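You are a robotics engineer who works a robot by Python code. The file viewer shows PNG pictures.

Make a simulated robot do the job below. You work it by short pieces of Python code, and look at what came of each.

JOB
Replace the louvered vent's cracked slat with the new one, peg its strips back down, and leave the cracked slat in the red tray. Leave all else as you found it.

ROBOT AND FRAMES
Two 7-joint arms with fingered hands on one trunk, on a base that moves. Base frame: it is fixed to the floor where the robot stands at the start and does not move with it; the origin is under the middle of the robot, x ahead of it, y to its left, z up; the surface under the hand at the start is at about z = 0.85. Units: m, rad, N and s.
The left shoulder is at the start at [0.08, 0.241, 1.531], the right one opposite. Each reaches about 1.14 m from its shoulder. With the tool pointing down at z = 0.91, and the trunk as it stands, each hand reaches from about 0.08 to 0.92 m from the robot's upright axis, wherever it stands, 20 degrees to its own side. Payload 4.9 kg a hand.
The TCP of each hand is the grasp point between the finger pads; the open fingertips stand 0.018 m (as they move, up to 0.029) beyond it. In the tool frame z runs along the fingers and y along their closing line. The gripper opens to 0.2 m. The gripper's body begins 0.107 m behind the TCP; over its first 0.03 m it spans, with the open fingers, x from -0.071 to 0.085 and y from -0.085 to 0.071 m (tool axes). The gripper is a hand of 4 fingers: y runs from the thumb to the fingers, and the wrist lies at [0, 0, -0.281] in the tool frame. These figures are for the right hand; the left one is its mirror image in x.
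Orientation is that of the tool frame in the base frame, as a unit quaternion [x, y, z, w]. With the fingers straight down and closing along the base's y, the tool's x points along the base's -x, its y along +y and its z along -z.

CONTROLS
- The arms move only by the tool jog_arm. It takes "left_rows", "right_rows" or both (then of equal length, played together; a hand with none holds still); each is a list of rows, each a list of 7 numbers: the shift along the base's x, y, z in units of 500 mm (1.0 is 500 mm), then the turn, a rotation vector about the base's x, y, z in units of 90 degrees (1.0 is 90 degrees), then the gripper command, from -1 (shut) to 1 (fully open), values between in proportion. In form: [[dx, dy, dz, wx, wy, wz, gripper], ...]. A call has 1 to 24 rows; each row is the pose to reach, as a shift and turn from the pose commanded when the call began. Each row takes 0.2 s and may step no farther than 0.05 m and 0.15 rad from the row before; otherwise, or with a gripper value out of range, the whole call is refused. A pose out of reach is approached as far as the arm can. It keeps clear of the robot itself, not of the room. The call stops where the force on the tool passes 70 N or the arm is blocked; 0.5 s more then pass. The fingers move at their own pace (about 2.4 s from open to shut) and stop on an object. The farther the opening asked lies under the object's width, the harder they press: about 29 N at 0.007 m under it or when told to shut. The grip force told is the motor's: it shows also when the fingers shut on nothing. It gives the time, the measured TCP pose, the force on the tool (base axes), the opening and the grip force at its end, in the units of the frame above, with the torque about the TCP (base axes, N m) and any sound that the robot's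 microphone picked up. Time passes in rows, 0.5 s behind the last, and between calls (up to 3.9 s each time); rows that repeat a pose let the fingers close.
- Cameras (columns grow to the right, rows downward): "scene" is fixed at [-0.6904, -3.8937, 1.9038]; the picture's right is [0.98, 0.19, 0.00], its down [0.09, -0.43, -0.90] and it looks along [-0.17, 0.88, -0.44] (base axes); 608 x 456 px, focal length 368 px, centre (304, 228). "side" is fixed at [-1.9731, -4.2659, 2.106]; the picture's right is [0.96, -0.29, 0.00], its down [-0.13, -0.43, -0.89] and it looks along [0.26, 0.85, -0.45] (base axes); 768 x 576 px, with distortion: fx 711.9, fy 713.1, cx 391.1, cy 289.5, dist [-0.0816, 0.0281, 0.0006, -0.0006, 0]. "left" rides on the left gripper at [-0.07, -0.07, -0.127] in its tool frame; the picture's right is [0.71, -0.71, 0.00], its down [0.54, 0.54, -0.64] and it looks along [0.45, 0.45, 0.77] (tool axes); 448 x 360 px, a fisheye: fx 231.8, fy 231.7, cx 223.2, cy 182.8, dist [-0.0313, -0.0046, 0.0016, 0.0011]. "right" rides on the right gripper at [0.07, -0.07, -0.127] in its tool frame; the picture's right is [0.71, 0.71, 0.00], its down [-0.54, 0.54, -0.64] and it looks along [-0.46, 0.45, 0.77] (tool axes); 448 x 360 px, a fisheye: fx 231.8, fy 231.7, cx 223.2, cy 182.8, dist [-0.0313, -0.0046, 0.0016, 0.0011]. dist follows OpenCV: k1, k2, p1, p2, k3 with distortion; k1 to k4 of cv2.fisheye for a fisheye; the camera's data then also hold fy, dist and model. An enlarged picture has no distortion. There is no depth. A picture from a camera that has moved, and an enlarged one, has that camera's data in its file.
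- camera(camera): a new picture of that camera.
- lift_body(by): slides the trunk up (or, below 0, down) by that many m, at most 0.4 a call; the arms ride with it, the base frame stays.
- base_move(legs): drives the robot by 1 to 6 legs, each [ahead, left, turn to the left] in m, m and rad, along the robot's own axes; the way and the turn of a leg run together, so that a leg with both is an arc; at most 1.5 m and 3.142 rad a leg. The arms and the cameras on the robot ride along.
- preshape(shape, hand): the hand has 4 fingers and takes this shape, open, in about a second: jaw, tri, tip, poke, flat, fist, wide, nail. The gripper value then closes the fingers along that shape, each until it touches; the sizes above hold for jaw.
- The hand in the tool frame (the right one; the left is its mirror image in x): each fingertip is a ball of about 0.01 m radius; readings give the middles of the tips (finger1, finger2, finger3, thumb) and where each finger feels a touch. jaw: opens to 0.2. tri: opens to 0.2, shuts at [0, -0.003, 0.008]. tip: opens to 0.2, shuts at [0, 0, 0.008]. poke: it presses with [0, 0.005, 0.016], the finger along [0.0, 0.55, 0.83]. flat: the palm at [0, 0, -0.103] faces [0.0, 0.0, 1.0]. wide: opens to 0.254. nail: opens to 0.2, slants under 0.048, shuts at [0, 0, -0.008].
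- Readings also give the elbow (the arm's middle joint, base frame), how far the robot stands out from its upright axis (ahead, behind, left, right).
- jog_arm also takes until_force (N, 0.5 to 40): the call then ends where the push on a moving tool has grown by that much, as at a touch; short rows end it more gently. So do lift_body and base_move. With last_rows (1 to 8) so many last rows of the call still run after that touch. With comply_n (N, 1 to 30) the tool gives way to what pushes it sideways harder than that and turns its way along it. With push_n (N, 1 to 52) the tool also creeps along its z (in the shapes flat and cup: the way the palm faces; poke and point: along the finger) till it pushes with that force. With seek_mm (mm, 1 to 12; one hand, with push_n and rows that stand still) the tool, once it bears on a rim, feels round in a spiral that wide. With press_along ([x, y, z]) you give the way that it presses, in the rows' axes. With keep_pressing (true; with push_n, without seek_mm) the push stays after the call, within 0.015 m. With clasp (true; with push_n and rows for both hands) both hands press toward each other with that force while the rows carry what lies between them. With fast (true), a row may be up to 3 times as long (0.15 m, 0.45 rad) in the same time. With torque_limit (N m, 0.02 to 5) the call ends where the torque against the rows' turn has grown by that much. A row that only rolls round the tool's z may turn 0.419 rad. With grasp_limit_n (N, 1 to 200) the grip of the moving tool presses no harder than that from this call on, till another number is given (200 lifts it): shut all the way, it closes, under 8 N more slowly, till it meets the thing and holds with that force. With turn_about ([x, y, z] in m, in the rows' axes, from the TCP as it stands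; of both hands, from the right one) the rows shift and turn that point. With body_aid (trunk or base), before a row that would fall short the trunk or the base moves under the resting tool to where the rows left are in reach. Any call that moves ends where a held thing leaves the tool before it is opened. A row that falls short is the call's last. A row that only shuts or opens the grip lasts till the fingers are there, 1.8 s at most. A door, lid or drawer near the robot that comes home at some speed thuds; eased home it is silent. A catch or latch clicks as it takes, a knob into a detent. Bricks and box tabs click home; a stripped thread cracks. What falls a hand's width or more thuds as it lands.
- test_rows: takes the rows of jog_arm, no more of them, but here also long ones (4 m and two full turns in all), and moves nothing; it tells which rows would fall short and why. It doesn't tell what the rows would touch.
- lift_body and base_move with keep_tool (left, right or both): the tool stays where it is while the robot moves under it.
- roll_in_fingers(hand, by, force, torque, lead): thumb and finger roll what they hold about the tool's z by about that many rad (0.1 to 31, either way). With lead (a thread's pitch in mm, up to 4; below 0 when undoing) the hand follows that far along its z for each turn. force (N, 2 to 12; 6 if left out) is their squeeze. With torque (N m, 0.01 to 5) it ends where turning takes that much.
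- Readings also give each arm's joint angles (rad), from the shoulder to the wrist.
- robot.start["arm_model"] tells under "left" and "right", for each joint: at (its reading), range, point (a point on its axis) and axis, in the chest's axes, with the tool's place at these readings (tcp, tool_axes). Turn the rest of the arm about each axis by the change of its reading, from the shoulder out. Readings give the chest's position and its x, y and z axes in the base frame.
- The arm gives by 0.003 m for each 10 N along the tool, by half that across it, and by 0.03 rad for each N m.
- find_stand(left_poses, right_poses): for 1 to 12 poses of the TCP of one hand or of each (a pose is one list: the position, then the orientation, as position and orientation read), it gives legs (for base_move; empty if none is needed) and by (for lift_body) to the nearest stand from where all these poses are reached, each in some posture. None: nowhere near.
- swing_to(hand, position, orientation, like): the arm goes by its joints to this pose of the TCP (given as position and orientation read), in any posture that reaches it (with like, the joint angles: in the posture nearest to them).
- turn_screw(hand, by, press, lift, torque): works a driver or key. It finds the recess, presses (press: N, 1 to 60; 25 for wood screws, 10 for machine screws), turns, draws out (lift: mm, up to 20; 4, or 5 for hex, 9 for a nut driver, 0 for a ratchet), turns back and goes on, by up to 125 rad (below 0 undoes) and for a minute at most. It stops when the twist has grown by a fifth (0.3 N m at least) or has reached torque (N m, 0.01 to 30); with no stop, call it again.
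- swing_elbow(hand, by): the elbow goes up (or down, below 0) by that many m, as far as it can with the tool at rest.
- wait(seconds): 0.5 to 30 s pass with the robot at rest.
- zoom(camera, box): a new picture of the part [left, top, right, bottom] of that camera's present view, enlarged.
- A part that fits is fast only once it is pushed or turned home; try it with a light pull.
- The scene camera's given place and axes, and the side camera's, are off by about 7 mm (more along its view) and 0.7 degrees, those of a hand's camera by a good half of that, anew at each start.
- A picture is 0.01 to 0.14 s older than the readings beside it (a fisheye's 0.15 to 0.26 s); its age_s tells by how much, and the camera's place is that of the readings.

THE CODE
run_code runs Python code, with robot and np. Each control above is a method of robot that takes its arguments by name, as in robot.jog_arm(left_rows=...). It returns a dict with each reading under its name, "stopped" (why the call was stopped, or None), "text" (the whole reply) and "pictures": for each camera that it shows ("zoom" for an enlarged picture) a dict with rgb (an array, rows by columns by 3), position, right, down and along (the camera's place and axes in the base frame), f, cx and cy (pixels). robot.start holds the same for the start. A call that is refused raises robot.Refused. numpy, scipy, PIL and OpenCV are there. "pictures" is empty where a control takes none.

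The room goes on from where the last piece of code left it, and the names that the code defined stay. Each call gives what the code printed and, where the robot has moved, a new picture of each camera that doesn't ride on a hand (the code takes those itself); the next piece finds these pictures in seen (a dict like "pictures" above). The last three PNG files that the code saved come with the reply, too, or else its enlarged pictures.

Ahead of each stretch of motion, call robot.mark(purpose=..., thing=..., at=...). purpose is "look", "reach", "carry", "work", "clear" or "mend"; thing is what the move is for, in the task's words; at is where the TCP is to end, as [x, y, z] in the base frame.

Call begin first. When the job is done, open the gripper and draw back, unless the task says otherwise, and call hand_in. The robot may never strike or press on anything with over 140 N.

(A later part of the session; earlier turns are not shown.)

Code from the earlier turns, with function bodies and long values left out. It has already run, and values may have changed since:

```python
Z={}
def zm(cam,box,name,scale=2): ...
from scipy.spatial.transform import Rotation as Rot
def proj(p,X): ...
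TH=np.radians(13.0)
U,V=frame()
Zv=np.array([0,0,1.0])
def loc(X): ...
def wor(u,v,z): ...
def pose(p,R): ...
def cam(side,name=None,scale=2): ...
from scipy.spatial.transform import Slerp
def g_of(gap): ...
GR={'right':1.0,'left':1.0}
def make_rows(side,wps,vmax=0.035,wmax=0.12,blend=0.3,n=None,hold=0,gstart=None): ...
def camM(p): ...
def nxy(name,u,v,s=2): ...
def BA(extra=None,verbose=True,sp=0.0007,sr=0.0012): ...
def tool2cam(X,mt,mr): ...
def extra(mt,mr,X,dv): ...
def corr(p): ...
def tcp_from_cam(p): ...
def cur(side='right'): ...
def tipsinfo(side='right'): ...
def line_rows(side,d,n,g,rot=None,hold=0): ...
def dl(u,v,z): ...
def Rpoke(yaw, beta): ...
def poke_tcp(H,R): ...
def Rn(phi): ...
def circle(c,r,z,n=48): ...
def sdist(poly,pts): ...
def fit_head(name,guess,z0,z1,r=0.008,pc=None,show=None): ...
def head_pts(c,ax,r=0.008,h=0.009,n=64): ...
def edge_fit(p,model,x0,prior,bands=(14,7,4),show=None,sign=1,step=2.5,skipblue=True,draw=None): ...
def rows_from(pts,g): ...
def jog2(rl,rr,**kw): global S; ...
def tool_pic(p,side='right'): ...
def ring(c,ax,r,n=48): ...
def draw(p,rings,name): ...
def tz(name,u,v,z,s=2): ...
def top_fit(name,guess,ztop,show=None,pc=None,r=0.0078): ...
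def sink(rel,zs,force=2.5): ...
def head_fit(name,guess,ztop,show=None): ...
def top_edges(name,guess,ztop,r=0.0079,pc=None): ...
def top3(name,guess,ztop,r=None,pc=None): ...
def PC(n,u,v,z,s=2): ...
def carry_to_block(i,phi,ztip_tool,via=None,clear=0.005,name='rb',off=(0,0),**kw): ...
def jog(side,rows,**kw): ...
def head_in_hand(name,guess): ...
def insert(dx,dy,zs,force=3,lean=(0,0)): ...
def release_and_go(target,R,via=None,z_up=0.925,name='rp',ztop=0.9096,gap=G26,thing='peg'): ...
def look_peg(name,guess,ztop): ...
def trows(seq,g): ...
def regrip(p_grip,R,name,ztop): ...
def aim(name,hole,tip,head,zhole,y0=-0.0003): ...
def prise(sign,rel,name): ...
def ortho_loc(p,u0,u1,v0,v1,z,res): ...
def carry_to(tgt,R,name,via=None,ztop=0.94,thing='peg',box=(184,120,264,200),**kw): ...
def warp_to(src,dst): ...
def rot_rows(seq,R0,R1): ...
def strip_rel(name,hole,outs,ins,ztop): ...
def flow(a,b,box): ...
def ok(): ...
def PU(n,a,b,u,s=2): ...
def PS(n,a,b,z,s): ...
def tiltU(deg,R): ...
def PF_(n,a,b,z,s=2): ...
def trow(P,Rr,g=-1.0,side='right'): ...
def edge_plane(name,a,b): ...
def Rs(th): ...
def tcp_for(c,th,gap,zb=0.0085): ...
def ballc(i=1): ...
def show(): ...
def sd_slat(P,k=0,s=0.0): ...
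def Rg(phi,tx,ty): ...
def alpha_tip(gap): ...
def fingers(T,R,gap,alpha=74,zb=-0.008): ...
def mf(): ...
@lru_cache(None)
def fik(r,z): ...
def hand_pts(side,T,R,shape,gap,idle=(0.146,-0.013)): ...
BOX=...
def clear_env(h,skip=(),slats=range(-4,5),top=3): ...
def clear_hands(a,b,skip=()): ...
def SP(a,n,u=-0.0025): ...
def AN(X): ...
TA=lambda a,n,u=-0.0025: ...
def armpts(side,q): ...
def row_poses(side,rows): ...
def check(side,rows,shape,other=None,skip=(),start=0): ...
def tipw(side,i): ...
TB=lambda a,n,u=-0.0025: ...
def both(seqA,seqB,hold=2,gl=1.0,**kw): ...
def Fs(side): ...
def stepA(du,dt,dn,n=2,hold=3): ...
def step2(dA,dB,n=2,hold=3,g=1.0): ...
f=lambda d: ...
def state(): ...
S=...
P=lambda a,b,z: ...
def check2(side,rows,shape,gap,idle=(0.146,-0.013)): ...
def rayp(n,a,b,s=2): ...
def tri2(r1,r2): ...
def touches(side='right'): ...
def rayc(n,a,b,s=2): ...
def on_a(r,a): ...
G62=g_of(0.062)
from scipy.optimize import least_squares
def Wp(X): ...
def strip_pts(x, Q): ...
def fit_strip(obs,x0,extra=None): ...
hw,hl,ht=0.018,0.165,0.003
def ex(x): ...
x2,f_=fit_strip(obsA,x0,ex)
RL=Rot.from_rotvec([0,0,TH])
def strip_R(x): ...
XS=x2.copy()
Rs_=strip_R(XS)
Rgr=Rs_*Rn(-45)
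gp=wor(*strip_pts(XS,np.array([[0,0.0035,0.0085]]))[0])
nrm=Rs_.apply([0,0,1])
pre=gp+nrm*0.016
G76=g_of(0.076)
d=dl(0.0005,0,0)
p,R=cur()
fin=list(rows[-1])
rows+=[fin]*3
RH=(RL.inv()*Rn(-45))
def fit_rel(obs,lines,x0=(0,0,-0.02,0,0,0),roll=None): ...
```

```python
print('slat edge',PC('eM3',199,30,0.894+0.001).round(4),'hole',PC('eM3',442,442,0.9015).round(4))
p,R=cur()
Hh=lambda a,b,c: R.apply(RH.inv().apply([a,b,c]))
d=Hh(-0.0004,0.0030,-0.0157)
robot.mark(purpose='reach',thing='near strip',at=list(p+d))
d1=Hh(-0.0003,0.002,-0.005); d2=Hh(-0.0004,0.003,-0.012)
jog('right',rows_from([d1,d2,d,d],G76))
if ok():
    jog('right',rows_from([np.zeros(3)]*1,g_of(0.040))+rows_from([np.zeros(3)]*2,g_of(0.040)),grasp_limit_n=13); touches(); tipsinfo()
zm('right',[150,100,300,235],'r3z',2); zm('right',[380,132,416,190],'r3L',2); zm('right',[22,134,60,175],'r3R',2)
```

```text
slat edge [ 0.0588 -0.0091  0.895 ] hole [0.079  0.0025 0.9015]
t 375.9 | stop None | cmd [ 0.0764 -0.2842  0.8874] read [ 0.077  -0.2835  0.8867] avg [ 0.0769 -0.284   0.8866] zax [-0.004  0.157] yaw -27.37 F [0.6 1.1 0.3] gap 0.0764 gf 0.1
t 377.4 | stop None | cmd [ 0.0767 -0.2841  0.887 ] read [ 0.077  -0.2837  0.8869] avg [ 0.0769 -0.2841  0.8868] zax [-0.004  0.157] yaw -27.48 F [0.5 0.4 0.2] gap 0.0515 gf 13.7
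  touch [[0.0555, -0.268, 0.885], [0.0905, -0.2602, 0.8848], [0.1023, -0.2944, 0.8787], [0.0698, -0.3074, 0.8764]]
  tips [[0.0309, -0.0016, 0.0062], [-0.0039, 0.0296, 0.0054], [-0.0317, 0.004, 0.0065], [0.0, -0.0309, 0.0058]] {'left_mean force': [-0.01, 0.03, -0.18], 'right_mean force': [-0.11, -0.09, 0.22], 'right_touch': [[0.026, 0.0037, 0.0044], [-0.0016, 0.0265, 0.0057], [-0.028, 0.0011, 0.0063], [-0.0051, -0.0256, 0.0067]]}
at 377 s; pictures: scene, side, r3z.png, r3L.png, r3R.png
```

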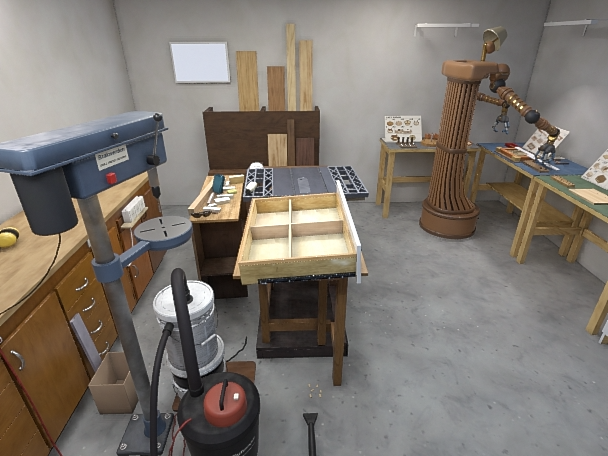

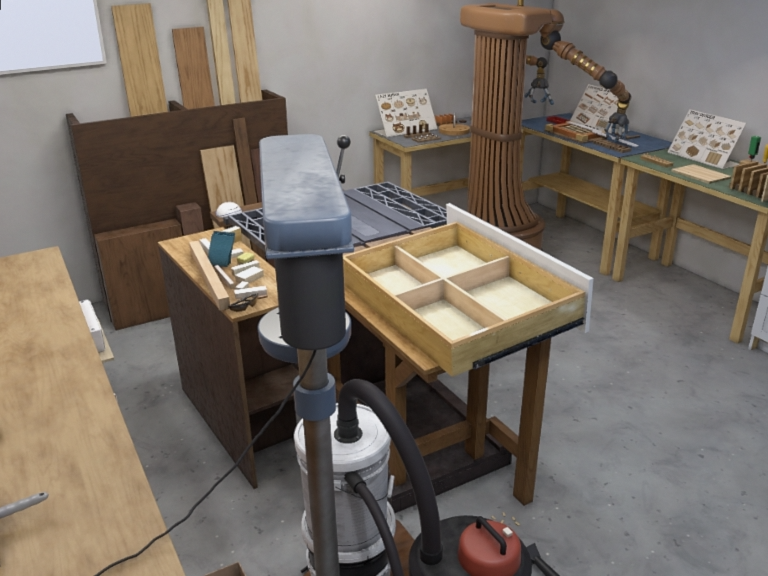

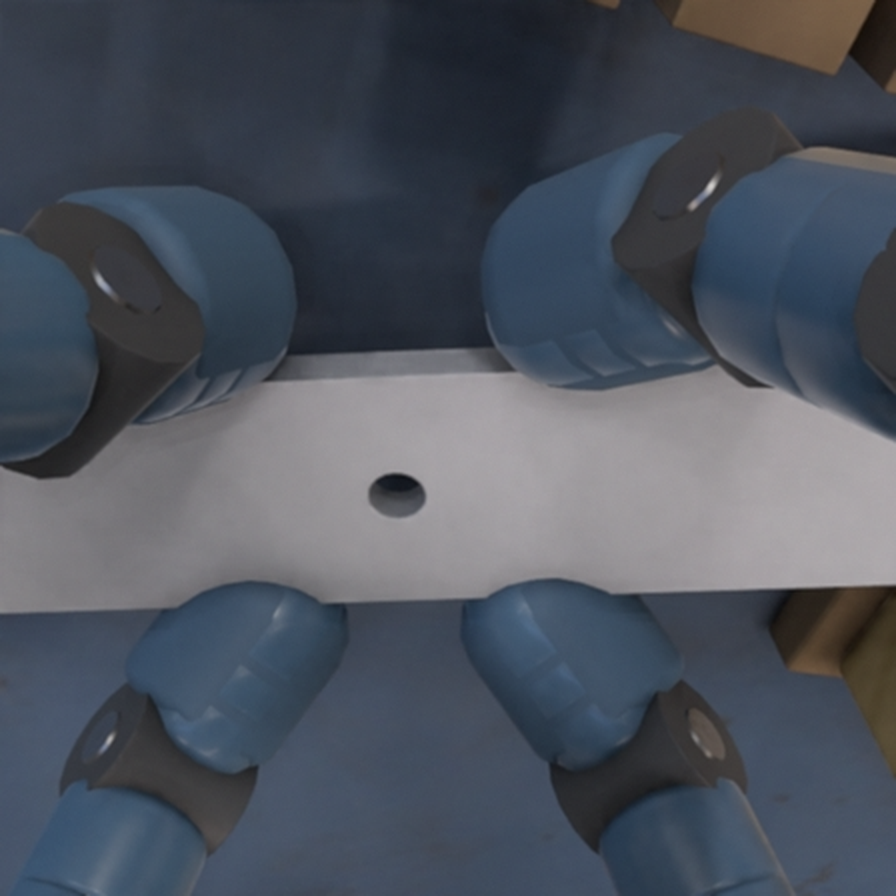

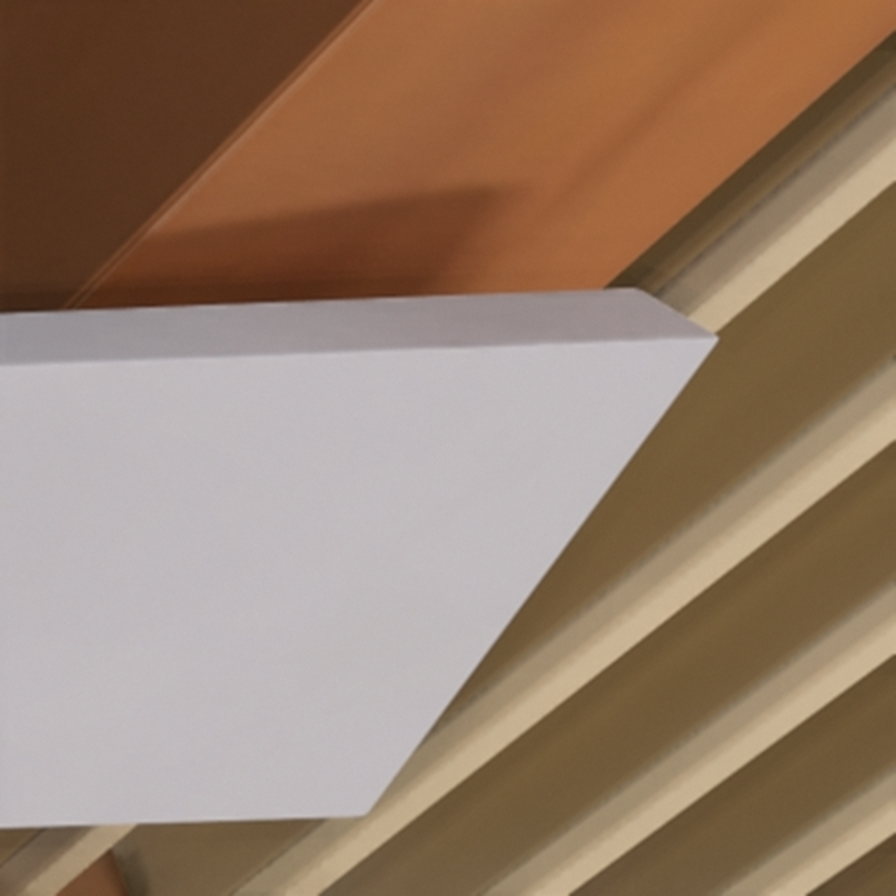

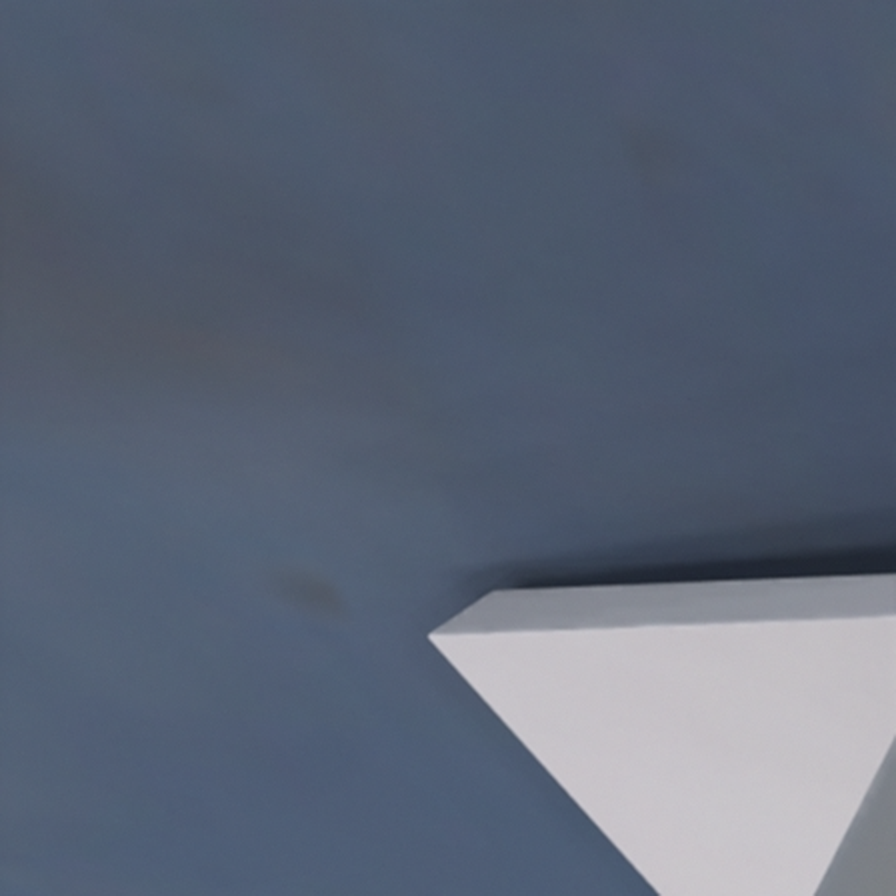

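```python
xg=fit_rel([('r3L',2,(-hw,hl,ht),(718,338)),('r3L',2,(-hw,hl,-ht),(637,288)),('r3L',2,(hw,hl,ht),(369,815)),('r3R',2,(-hw,-hl,ht),(427,635)),('r3R',2,(-hw,-hl,-ht),(496,590)),('r3z',2,(0,0,ht),(397,495))],
   [('r3z',2,(-hw,ht),(400,376)),('r3z',2,(-hw,-ht),(400,351)),('r3z',2,(hw,ht),(400,600))])
print((RH.apply(np.array(S['right_fingertips']))*1e3).round(1)); print((RH.apply(np.array(S['right_touch']))*1e3).round(1))
zm('side',[592,126,620,147],'s3',1)
```

```text
centre mm [ 0.64 -0.6  -4.72] rot deg [ 0.7  -0.28  3.27] res [ 0.26 -0.1  -0.1  -0.21 -0.28  0.14  0.01 -0.    0.03 -0.16  0.05  0.28 -0.08  0.11 -0.13]
[[-23.   20.7  -6.2]
 [ 23.7  18.2  -5.4]
 [ 25.2 -19.6  -6.5]
 [-21.8 -21.8  -5.8]]
[[-15.8  21.   -4.4]
 [ 19.9  17.6  -5.7]
 [ 20.6 -19.   -6.3]
 [-14.5 -21.7  -6.7]]
at 377 s; pictures: s3.png
```

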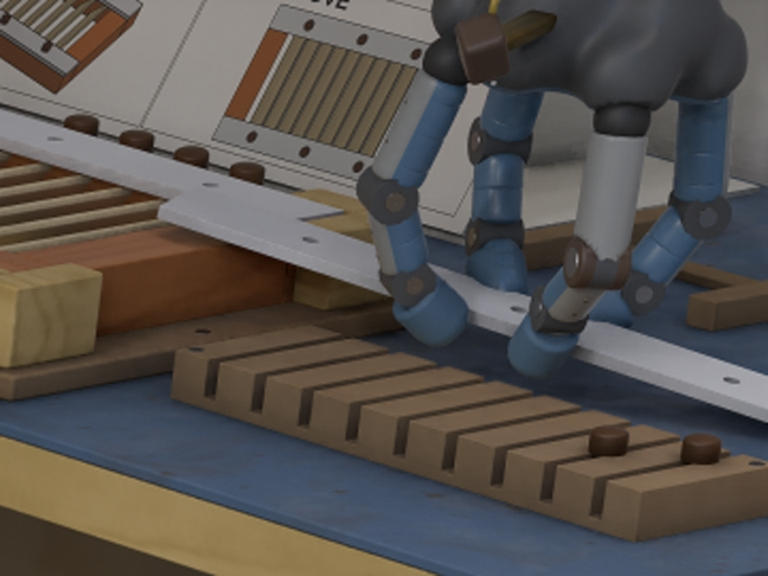

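```python
def hand_for(xrel,c,yaw=0.0):
    RHl=Rot.from_rotvec([0,0,yaw])*Rot.from_rotvec(xrel[3:6]).inv()
    return wor(*(np.array(c)-RHl.apply(xrel[:3]))),RL*RHl*RH
tgt,Rt=hand_for(xg,(-0.0845,0.0037,0.9115)); print(loc(tgt))
p,R=cur()
Rm=Slerp([0,1],Rot.concatenate([R,Rt]))(0.3)
wps=[(p+dl(0,-0.002,0.018),R),(p+dl(-0.01,0.01,0.058),Rm),(wor(-0.06,-0.06,0.945),Rt),(tgt+Zv*0.018,Rt),(tgt+Zv*0.003,Rt)]
rows=make_rows('right',wps,vmax=0.026,wmax=0.07); fin=list(rows[-1]); fin[2]-=0.003/0.5; rows+=[fin]*3
print(len(rows),robot.test_rows(right_rows=rows)['text'][:60])
Q=np.array([[a,b,-ht] for a in(-hw,hw) for b in np.linspace(-hl,hl,12)])
for i,(pp,RR,g) in enumerate(row_poses('right',rows)):
    X=np.array([loc(w) for w in pp+RR.apply(RH.inv().apply(strip_pts(xg,Q)))])
    e=clear_env((['strip']*len(X),X,np.zeros(len(X))),top=1)[0]; print(i,loc(pp),e[0],e[2],end=' | ')
robot.mark(purpose='carry',thing='near strip',at=list(tgt))
jog('right',rows); touches(); tipsinfo()
cam('right','r4'); zm('right',[375,115,425,195],'r4L',2); zm('right',[22,130,78,205],'r4R',2)
```

```text
[-0.0851  0.0044  0.9162]
20 every row is in reach
right fingertips at the last pose, as 
0 [ 0.0768 -0.2853  0.8973] 8.3 cbFR | 1 [ 0.073  -0.2816  0.92  ] 28.4 cbFR | 2 [ 0.0675 -0.2749  0.9422] 46.4 cbFR | 3 [ 0.0555 -0.255   0.9449] 46.0 cbFR | 4 [ 0.0427 -0.2334  0.9449] 43.1 cbFR | 5 [ 0.0299 -0.2118  0.9449] 43.0 cbFR | 6 [ 0.0171 -0.1902  0.9449] 45.5 rrail | 7 [ 0.0043 -0.1685  0.9449] 43.3 rrail | 8 [-0.0085 -0.1469  0.945 ] 41.9 rrail | 9 [-0.0213 -0.1253  0.945 ] 42.1 rrail | 10 [-0.0341 -0.1037  0.945 ] 39.9 cbNR | 11 [-0.0469 -0.0821  0.945 ] 36.9 cbNR | 12 [-0.0597 -0.0604  0.945 ] 37.8 cbNR | 13 [-0.0688 -0.0373  0.9412] 34.0 cbNL | 14 [-0.0778 -0.0142  0.9373] 30.1 cbNL | 15 [-0.0851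  0.0044  0.9297] 22.5 cbNL | 16 [-0.0851  0.0044  0.9192] 12.0 cbNL | 17 [-0.0851  0.0044  0.9162] 9.0 cbNL | 18 [-0.0851  0.0044  0.9162] 9.0 cbNL | 19 [-0.0851  0.0044  0.9162] 9.0 cbNL | t 382.1 | stop None | cmd [-0.0851  0.0044  0.9162] read [-0.0853  0.0054  0.9156] avg [-0.085   0.0047  0.916 ] zax [-0.005 -0.009] yaw -48.02 F [-0.5  0.5  0.5] gap 0.051 gf 13.1
  touch [[-0.1012, 0.027, 0.9091], [-0.0644, 0.024, 0.9088], [-0.066, -0.0167, 0.9099], [-0.1015, -0.0161, 0.9094]]
  tips [[0.0314, -0.0026, 0.0058], [-0.0018, 0.0302, 0.0061], [-0.0315, 0.0033, 0.0062], [0.001, -0.0312, 0.0073]] {'left_mean force': [0.04, 0.01, 0.07], 'right_mean force': [-0.11, 0.04, 0.19], 'right_touch': [[0.0267, 0.0026, 0.0064], [-0.0001, 0.028, 0.0065], [-0.0293, -0.0004, 0.0058], [-0.0051, -0.0264, 0.0065]]}
at 382 s; pictures: scene, side, r4.png, r4L.png, r4R.png
```

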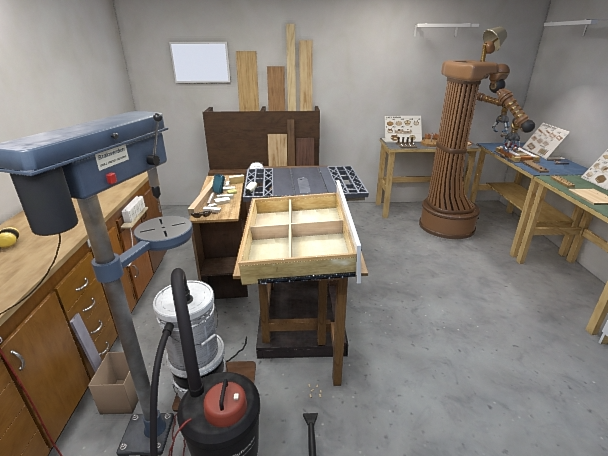

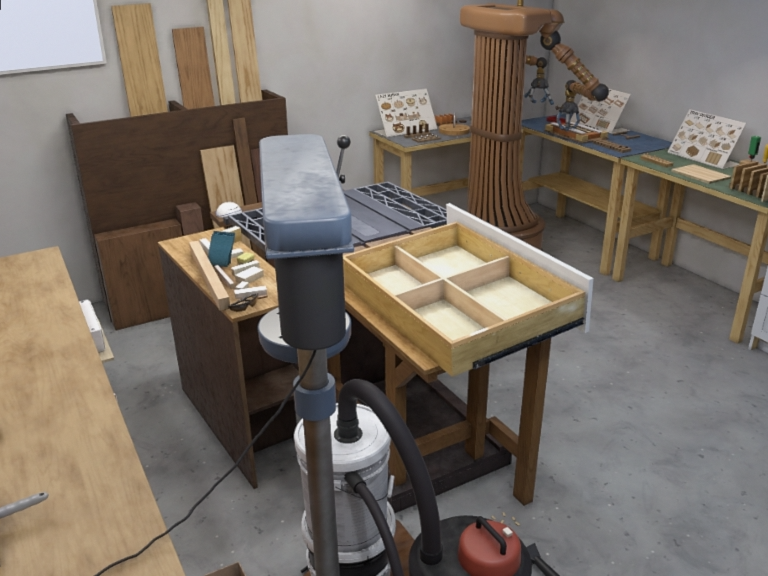

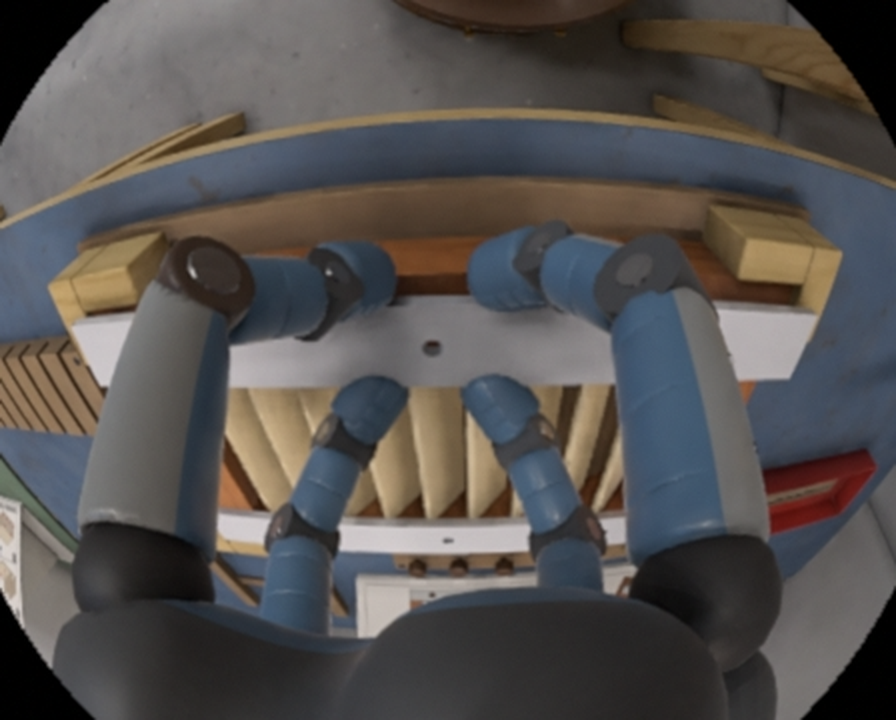

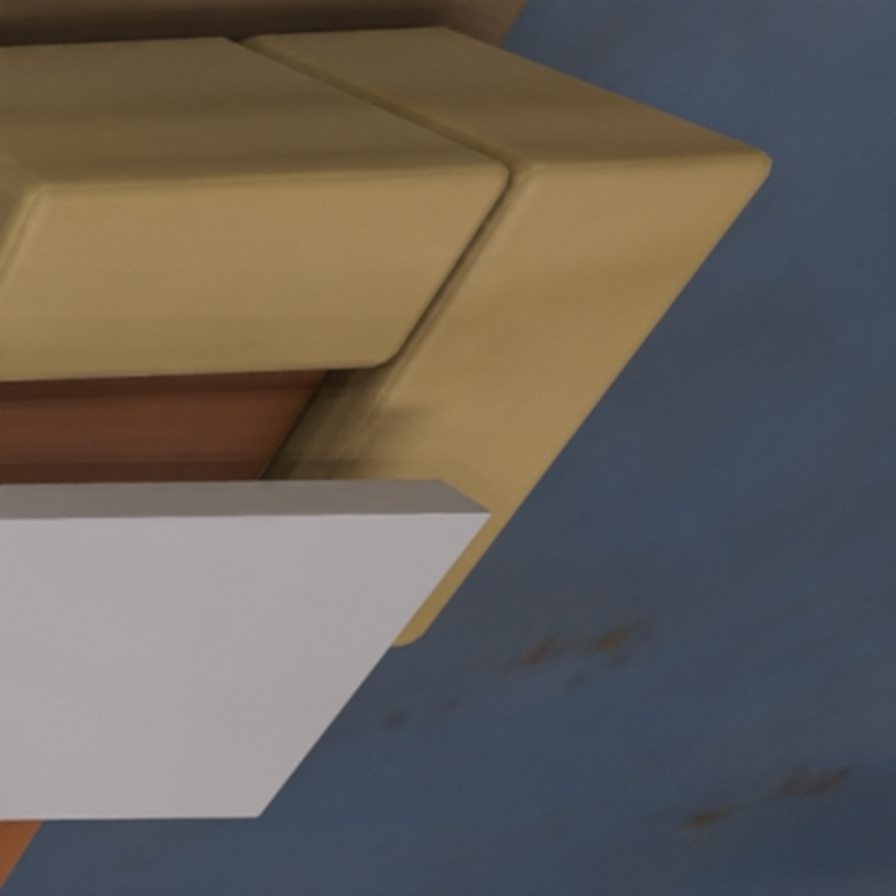

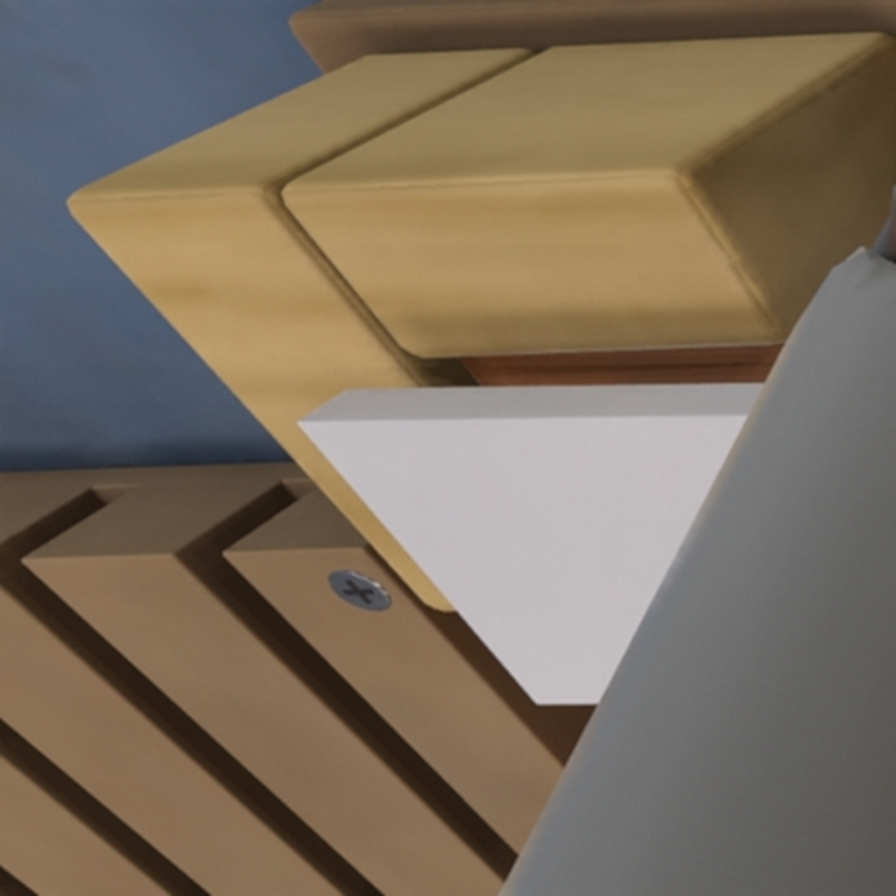

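```python
zm('right',[190,140,244,200],'r4z',2)
xg2=fit_rel([('r4L',2,(-hw,hl,ht),(492,512)),('r4L',2,(-hw,hl,-ht),(440,479)),('r4L',2,(hw,hl,ht),(260,816)),('r4R',2,(-hw,-hl,ht),(297,423)),('r4R',2,(-hw,-hl,-ht),(345,389)),('r4R',2,(hw,-hl,ht),(537,704))],[],roll=0)
tc,Rc=tcp_from_cam(Z['r4L']); print('tc',loc(tc))
def strip_world(x,n):
    tc,Rc=tcp_from_cam(Z[n]); Q=np.array([[-hw,hl,-ht],[hw,hl,-ht],[-hw,-hl,-ht],[hw,-hl,-ht],[0,0,-ht]])
    X=np.array([loc(w) for w in tc+Rc.apply(RH.inv().apply(strip_pts(x,Q)))]); print(X.round(4)); return X
X=strip_world(xg2,'r4L')
for n,pts in (('r4L',[(772,158),(512,170),(388,367),(100,378),(415,643),(40,188)]),('r4R',[(67,203),(278,190),(418,358),(700,348),(440,610),(680,178)])):
    print(n,[PC(n,a,b,0.8995)[:2].round(4).tolist() for a,b in pts])
for n,pts in (('r4L',[(325,372),(262,478)]),('r4R',[(460,358),(478,384)])):
    print(n,[PC(n,a,b,0.8945)[:2].round(4).tolist() for a,b in pts])
```

```text
centre mm [ 1.41 -0.14 -5.07] rot deg [ 0.33 -0.37  1.3 ] res [ 0.23  0.04 -0.05 -0.17 -0.27  0.12 -0.31 -0.05  0.33 -0.09  0.04  0.18 -0.06]
tc [-0.0848  0.004   0.9165]
[[-0.0963  0.1692  0.9079]
 [-0.0603  0.1681  0.9079]
 [-0.1065 -0.1606  0.9088]
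 [-0.0705 -0.1617  0.9089]
 [-0.0834  0.0038  0.9084]]
r4L [[-0.1215, 0.1879], [-0.1215, 0.1667], [-0.1031, 0.1671], [-0.1032, 0.1413], [-0.0708, 0.1884], [-0.1218, 0.1275]]
r4R [[-0.1223, -0.1844], [-0.1226, -0.1632], [-0.1043, -0.1629], [-0.1041, -0.1334], [-0.072, -0.1841], [-0.122, -0.1243]]
r4L [[-0.1001, 0.1667], [-0.0885, 0.167]]
r4R [[-0.1014, -0.1646], [-0.0982, -0.1649]]
at 382 s; pictures: r4z.png
```

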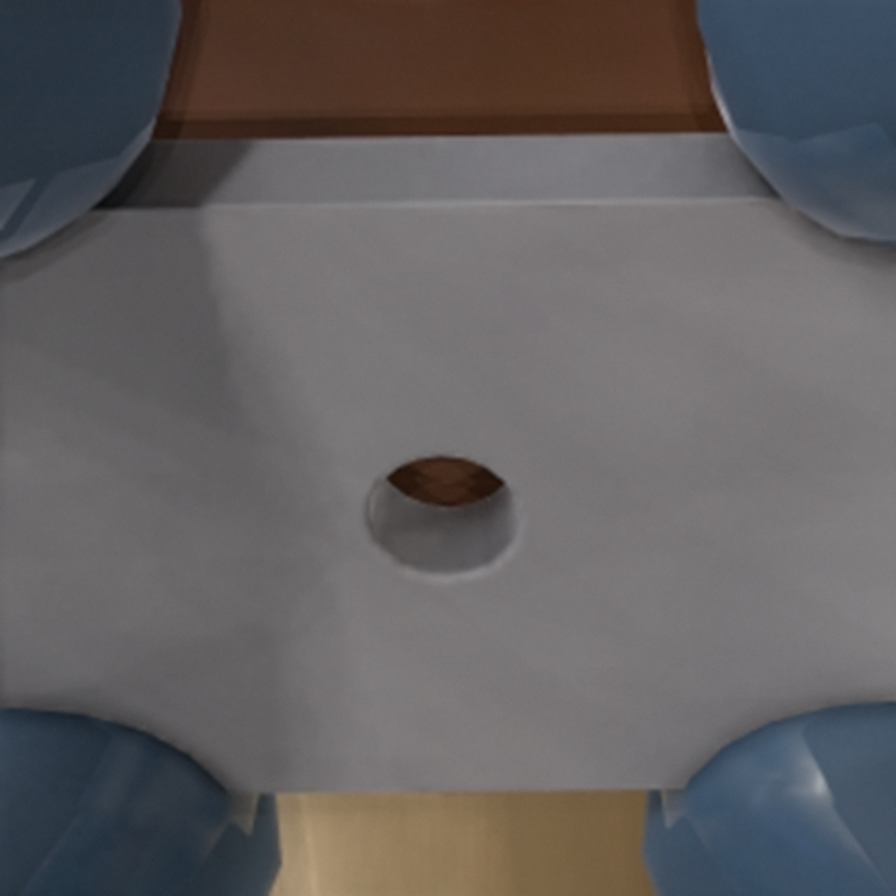

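```python
p,R=cur()
R1=Rot.from_rotvec([0,0,np.radians(1.55)])*R
d=dl(0.0004,-0.0019,-0.0045); g=GR['right']
robot.mark(purpose='carry',thing='near strip',at=list(p+dl(0.0004,-0.0019,-0.009)))
jog('right',rot_rows([(d*0.4,0.5,g),(d*0.8,0.9,g),(d,1,g),(d,1,g),(d,1,g)],R,R1),grasp_limit_n=5,until_force=3); touches(); tipsinfo()
print((RH.apply(np.array(S['right_fingertips']))*1e3).round(1))
zm('right',[375,115,425,195],'r5L',2); zm('right',[22,130,78,205],'r5R',2); zm('side',[564,122,592,143],'s5',1)
```

```text
t 383.4 | stop None | cmd [-0.0846  0.0027  0.9116] read [-0.0851  0.0013  0.9109] avg [-0.0854  0.0015  0.9117] zax [-0.009 -0.008] yaw -46.72 F [ 1.4 -0.2 -0.1] gap 0.051 gf 4.4
  touch [[-0.1016, 0.0234, 0.9031], [-0.0644, 0.0235, 0.904], [-0.0649, -0.0216, 0.9041], [-0.1012, -0.0208, 0.9036]]
  tips [[0.0325, -0.0014, 0.0065], [-0.001, 0.0332, 0.0068], [-0.0327, 0.0015, 0.007], [0.0004, -0.0327, 0.0069]] {'left_mean force': [-0.22, 0.23, 0.16], 'right_mean force': [0.36, 0.18, -0.29], 'right_touch': [[0.0274, 0.0033, 0.0078], [0.002, 0.0304, 0.0065], [-0.0305, -0.0009, 0.0068], [-0.005, -0.0268, 0.0076]]}
[[-24.   22.   -6.5]
 [ 24.2  22.8  -6.8]
 [ 24.2 -22.1  -7. ]
 [-23.4 -22.8  -6.9]]
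at 383 s; pictures: scene, side, r5L.png, r5R.png, s5.png
```

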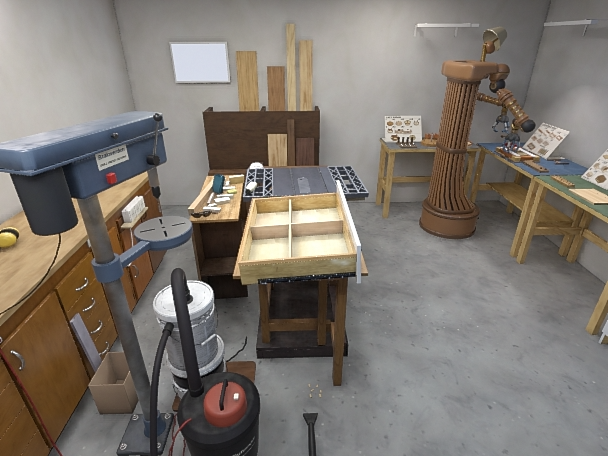

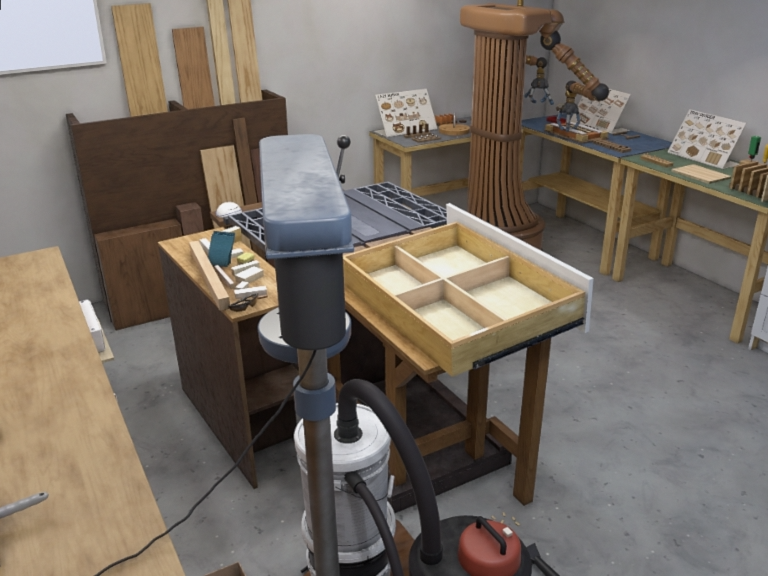

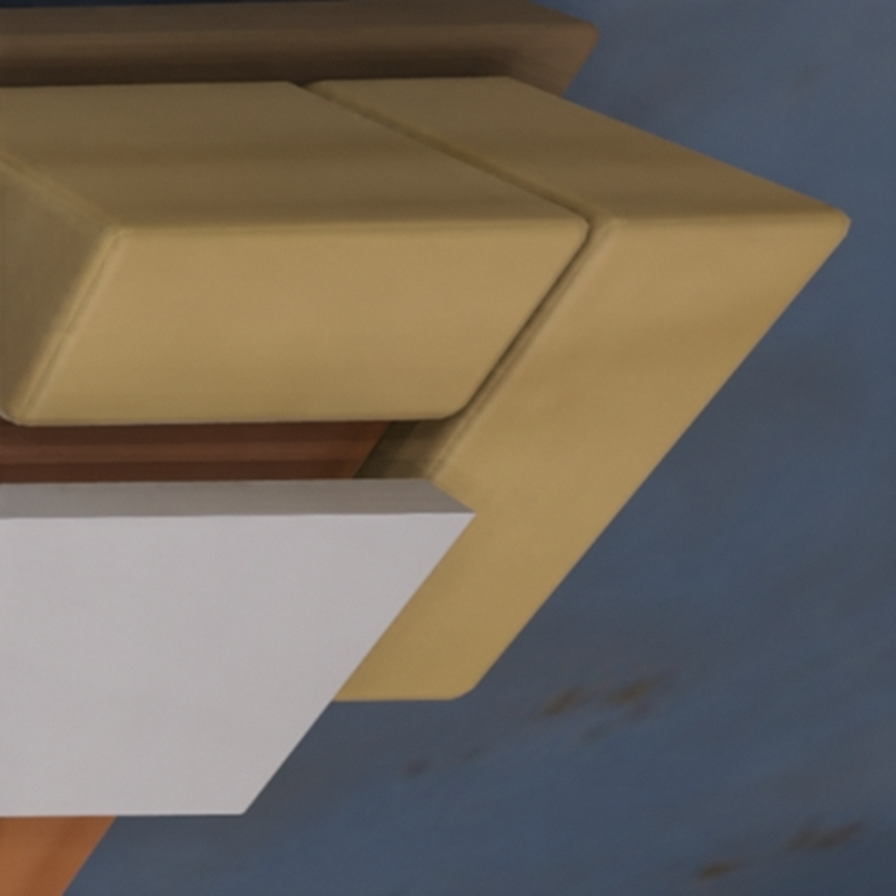

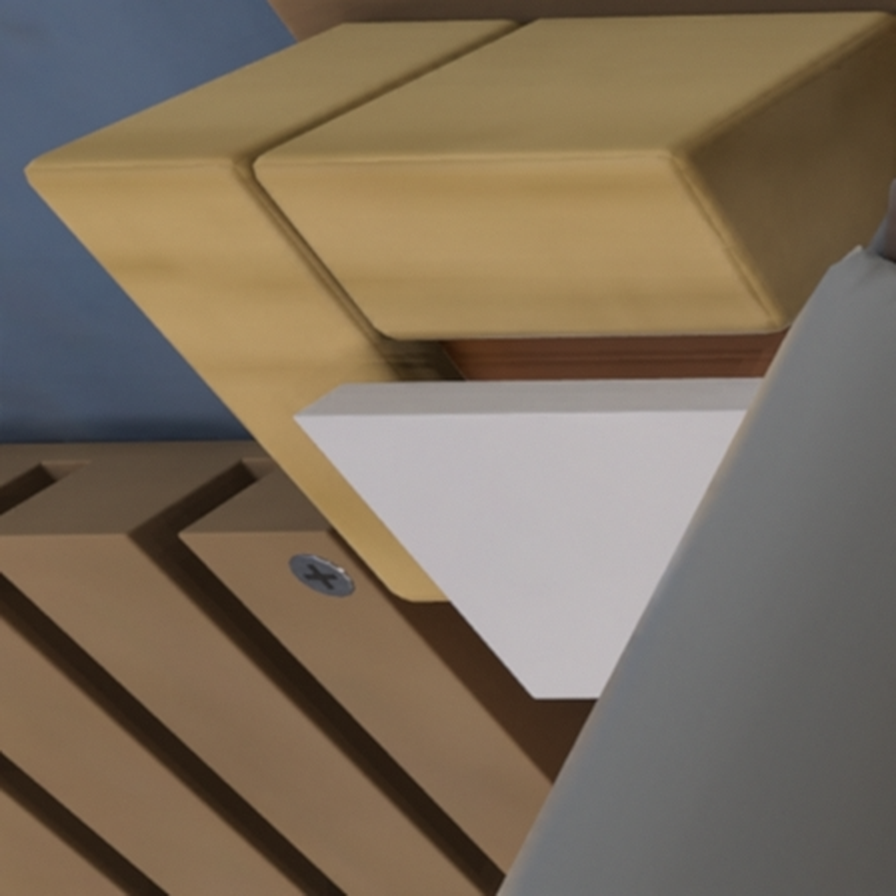

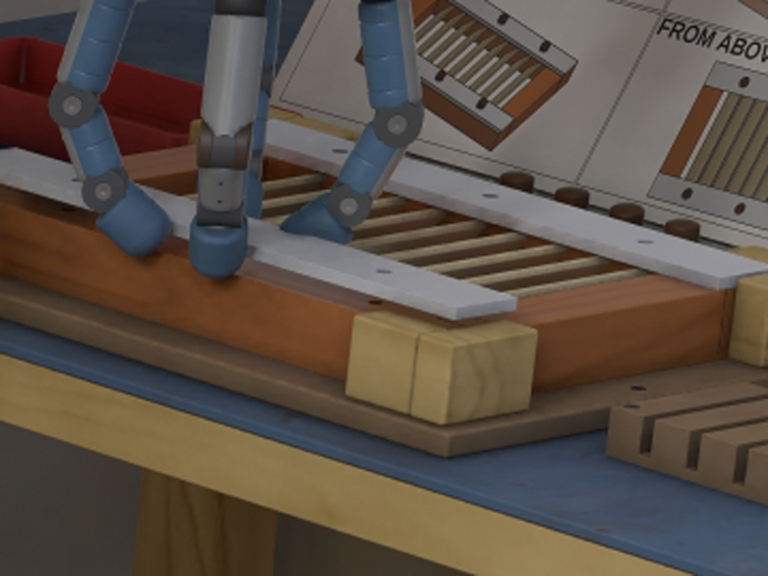

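```python
xg3=fit_rel([('r5L',2,(-hw,hl,ht),(476,512)),('r5L',2,(-hw,hl,-ht),(425,478)),('r5L',2,(hw,hl,ht),(244,813)),('r5R',2,(-hw,-hl,ht),(294,417)),('r5R',2,(-hw,-hl,-ht),(342,382)),('r5R',2,(hw,-hl,ht),(535,698))],[],roll=0)
X=strip_world(xg3,'r5L')
for z in (0.8995,0.8985):
  for n,pts in (('r5L',[(850,218),(592,222),(455,418),(100,424),(465,695),(115,232)]),('r5R',[(25,170),(250,165),(385,337),(700,334),(400,598),(675,157)])):
    print(z,n,[PC(n,a,b,z)[:2].round(4).tolist() for a,b in pts])
  for n,pts in (('r5L',[(390,423),(355,476)]),('r5R',[(443,342),(467,377)])):
    print(z,n,[PC(n,a,b,z-0.005)[:2].round(4).tolist() for a,b in pts])
```

```text
centre mm [ 1.46 -0.46 -5.84] rot deg [ 0.23 -0.03  1.12] res [ 0.2   0.02 -0.08 -0.08 -0.17  0.06 -0.3  -0.07  0.31 -0.01  0.03  0.1  -0.  ]
[[-0.1009  0.1663  0.9031]
 [-0.0649  0.166   0.9028]
 [-0.1039 -0.1637  0.9047]
 [-0.0679 -0.164   0.9044]
 [-0.0844  0.0011  0.9037]]
0.8995 r5L [[-0.1233, 0.1903], [-0.1235, 0.1689], [-0.105, 0.1693], [-0.105, 0.1373], [-0.0726, 0.1907], [-0.1235, 0.1293]]
0.8995 r5R [[-0.1236, -0.1837], [-0.1237, -0.1626], [-0.1058, -0.1627], [-0.1055, -0.1314], [-0.0734, -0.184], [-0.1236, -0.1232]]
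0.8995 r5L [[-0.1018, 0.1692], [-0.096, 0.1693]]
0.8995 r5R [[-0.1024, -0.1633], [-0.0983, -0.1636]]
0.8985 r5L [[-0.1229, 0.1915], [-0.123, 0.1701], [-0.1044, 0.1704], [-0.1045, 0.1382], [-0.0718, 0.192], [-0.123, 0.1302]]
0.8985 r5R [[-0.1232, -0.1851], [-0.1232, -0.1638], [-0.1053, -0.1639], [-0.105, -0.1324], [-0.0726, -0.1854], [-0.1231, -0.1242]]
0.8985 r5L [[-0.1012, 0.1703], [-0.0954, 0.1704]]
0.8985 r5R [[-0.1018, -0.1645], [-0.0977, -0.1648]]
at 383 s; pictures: none, as the robot has not moved
```

```python
zm('right',[190,140,244,200],'r5z',2)
p,R=cur()
R1=Rot.from_rotvec(U*np.radians(0.2))*Rot.from_rotvec([0,0,np.radians(0.4)])*R
e=dl(-0.0004,0.0019,0); g=GR['right']
seq=[(e*0.7-Zv*0.0005,0.7,g),(e-Zv*0.0015,1,g),(e-Zv*0.003,1,g),(e-Zv*0.0042,1,g),(e-Zv*0.0054,1,g),(e-Zv*0.0066,1,g),(e-Zv*0.0078,1,g),(e-Zv*0.009,1,g)]
jog('right',rot_rows(seq,R,R1),until_force=1.8); touches(); tipsinfo()
zm('right',[375,115,425,195],'r6L',2); zm('right',[22,130,78,205],'r6R',2); zm('side',[564,122,592,143],'s6',1)
```

```text
t 384.6 | stop stopped in row 4 (right hand): the force on the tool changed by as much as was asked; the commanded pose now lies on the row's line, as far along as the tool got | cmd [-0.0855  0.0039  0.9027] read [-0.0845  0.0033  0.9121] avg [-0.0852  0.0042  0.9121] zax [-0.007 -0.008] yaw -46.25 F [-0.8  0.1 -0.7] gap 0.0516 gf 5.2
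  touch [[-0.1014, 0.0266, 0.9044], [-0.0641, 0.0252, 0.905], [-0.0647, -0.0204, 0.9054], [-0.1008, -0.0188, 0.9055]]
  tips [[0.0325, -0.0014, 0.0065], [-0.001, 0.0332, 0.0068], [-0.0341, 0.0008, 0.0068], [0.0003, -0.0317, 0.0069]] {'right_touch': [[0.0285, 0.004, 0.0076], [0.0017, 0.0299, 0.0068], [-0.0308, -0.002, 0.0067], [-0.0047, -0.027, 0.0069]]}
at 385 s; pictures: scene, side, r6L.png, r6R.png, s6.png
```

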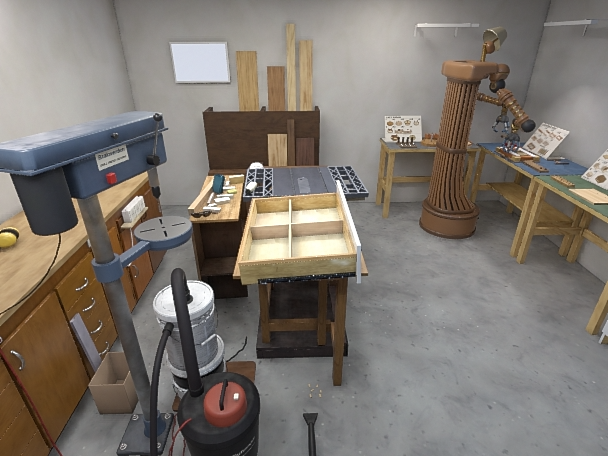

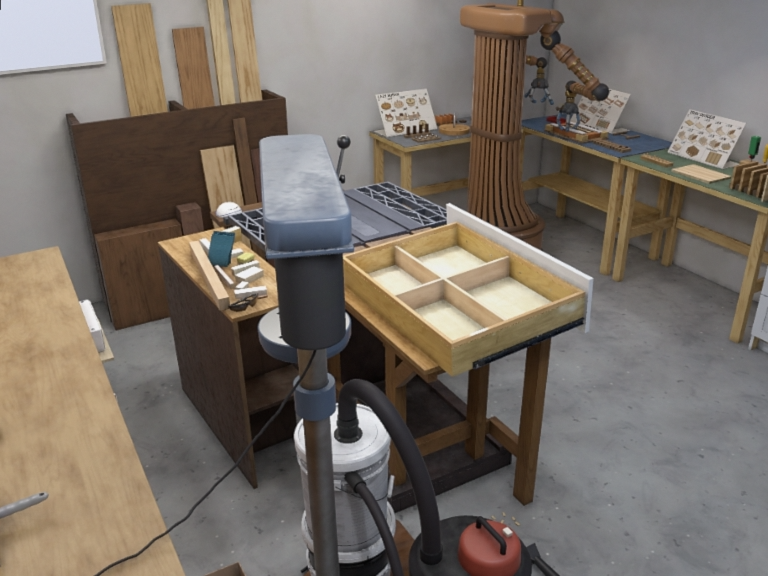

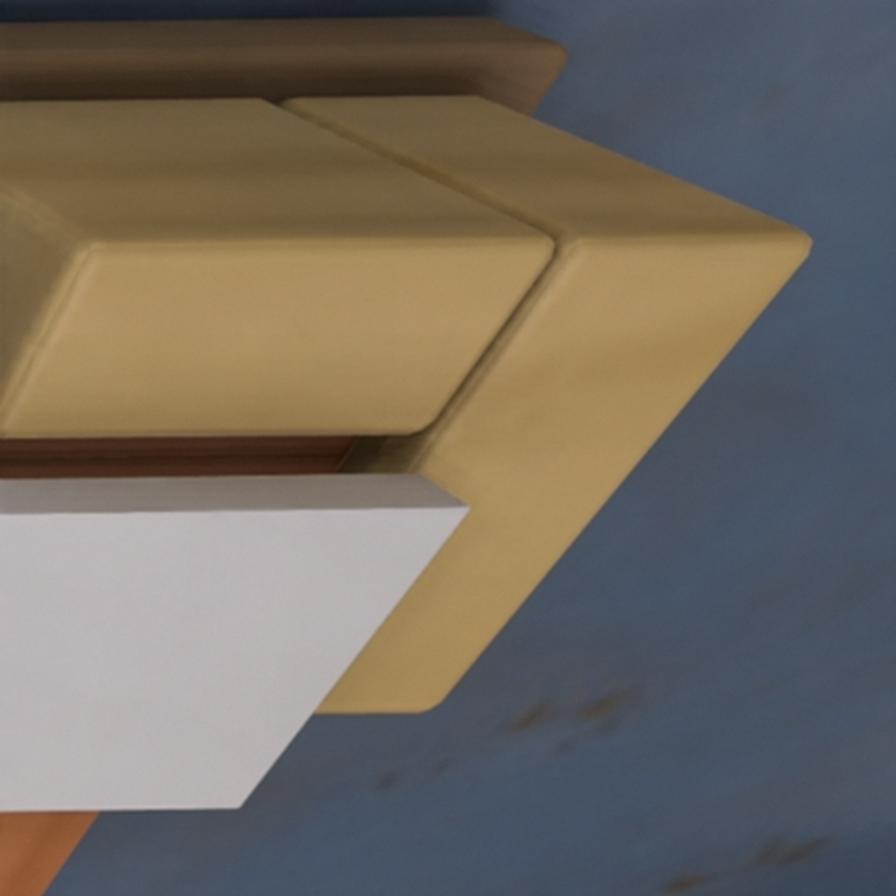

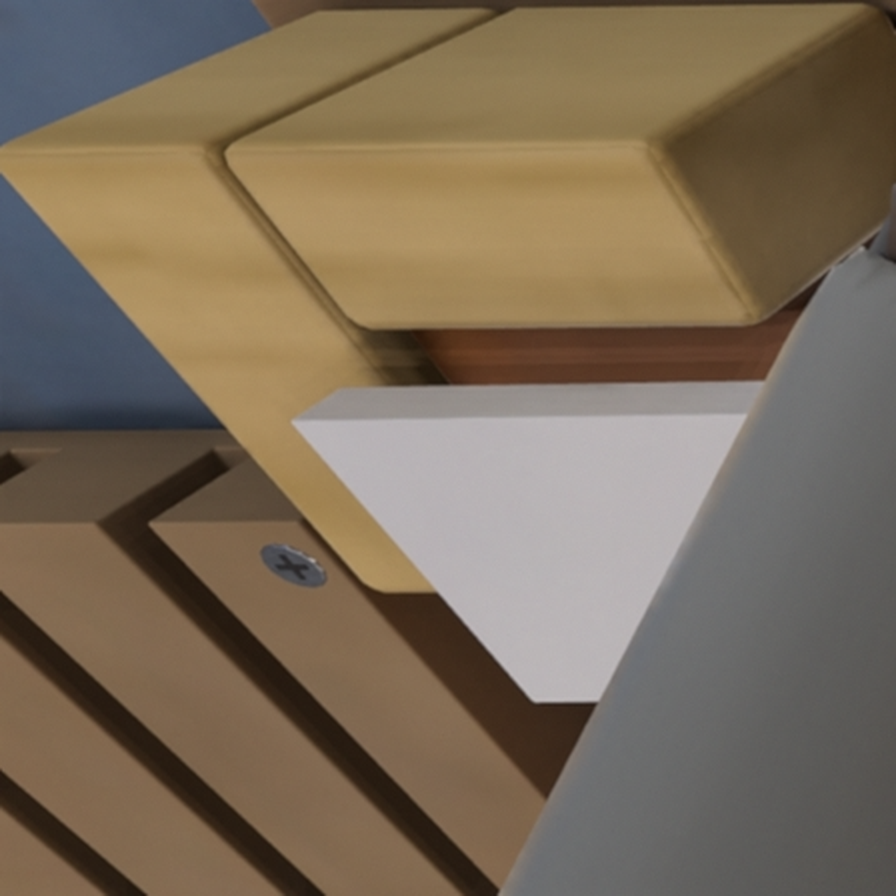

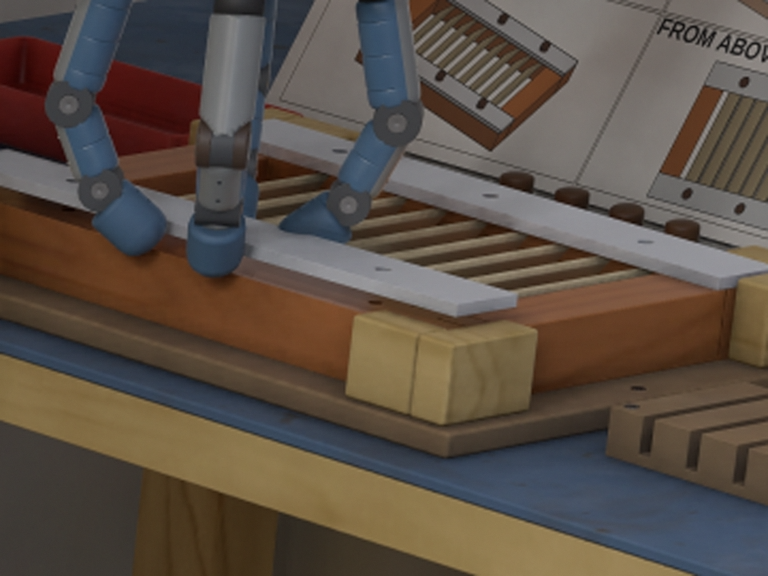

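```python
a=zm('right',[190,140,244,200],'r6z',2)
im=a['rgb'].astype(float).mean(2)
xg4=fit_rel([('r6L',2,(-hw,hl,ht),(471,507)),('r6L',2,(-hw,hl,-ht),(421,473)),('r6L',2,(hw,hl,ht),(240,807)),('r6R',2,(-hw,-hl,ht),(291,421)),('r6R',2,(-hw,-hl,-ht),(339,387)),('r6R',2,(hw,-hl,ht),(535,702))],[],roll=0)
X=strip_world(xg4,'r6L')
for z in (0.8995,):
  for n,pts in (('r6L',[(813,240),(558,243),(420,432),(100,436),(432,710)]),('r6R',[(222,153),(365,327),(700,326),(380,590)])):
    print(z,n,[PC(n,a,b,z)[:2].round(4).tolist() for a,b in pts])
print(proj(tool_pic(Z['r6z']),RH.inv().apply(strip_pts(xg4,np.array([[0,0,ht]]))))*2+0.5)
```

```text
centre mm [ 1.49 -0.31 -5.99] rot deg [-0.01  0.21  1.16] res [ 0.25  0.02 -0.12 -0.07 -0.18  0.04 -0.25  0.03  0.32 -0.08 -0.04  0.07  0.04]
[[-0.1023  0.1697  0.902 ]
 [-0.0663  0.1697  0.9015]
 [-0.1027 -0.1602  0.9048]
 [-0.0668 -0.1603  0.9044]
 [-0.0845  0.0047  0.9032]]
0.8995 r6L [[-0.1231, 0.1914], [-0.1231, 0.1701], [-0.1051, 0.1699], [-0.1051, 0.1409], [-0.0724, 0.1917]]
0.8995 r6R [[-0.124, -0.1606], [-0.1061, -0.1601], [-0.1058, -0.1272], [-0.0736, -0.1814]]
[[445.1738 508.6786]]
at 385 s; pictures: r6z.png
```

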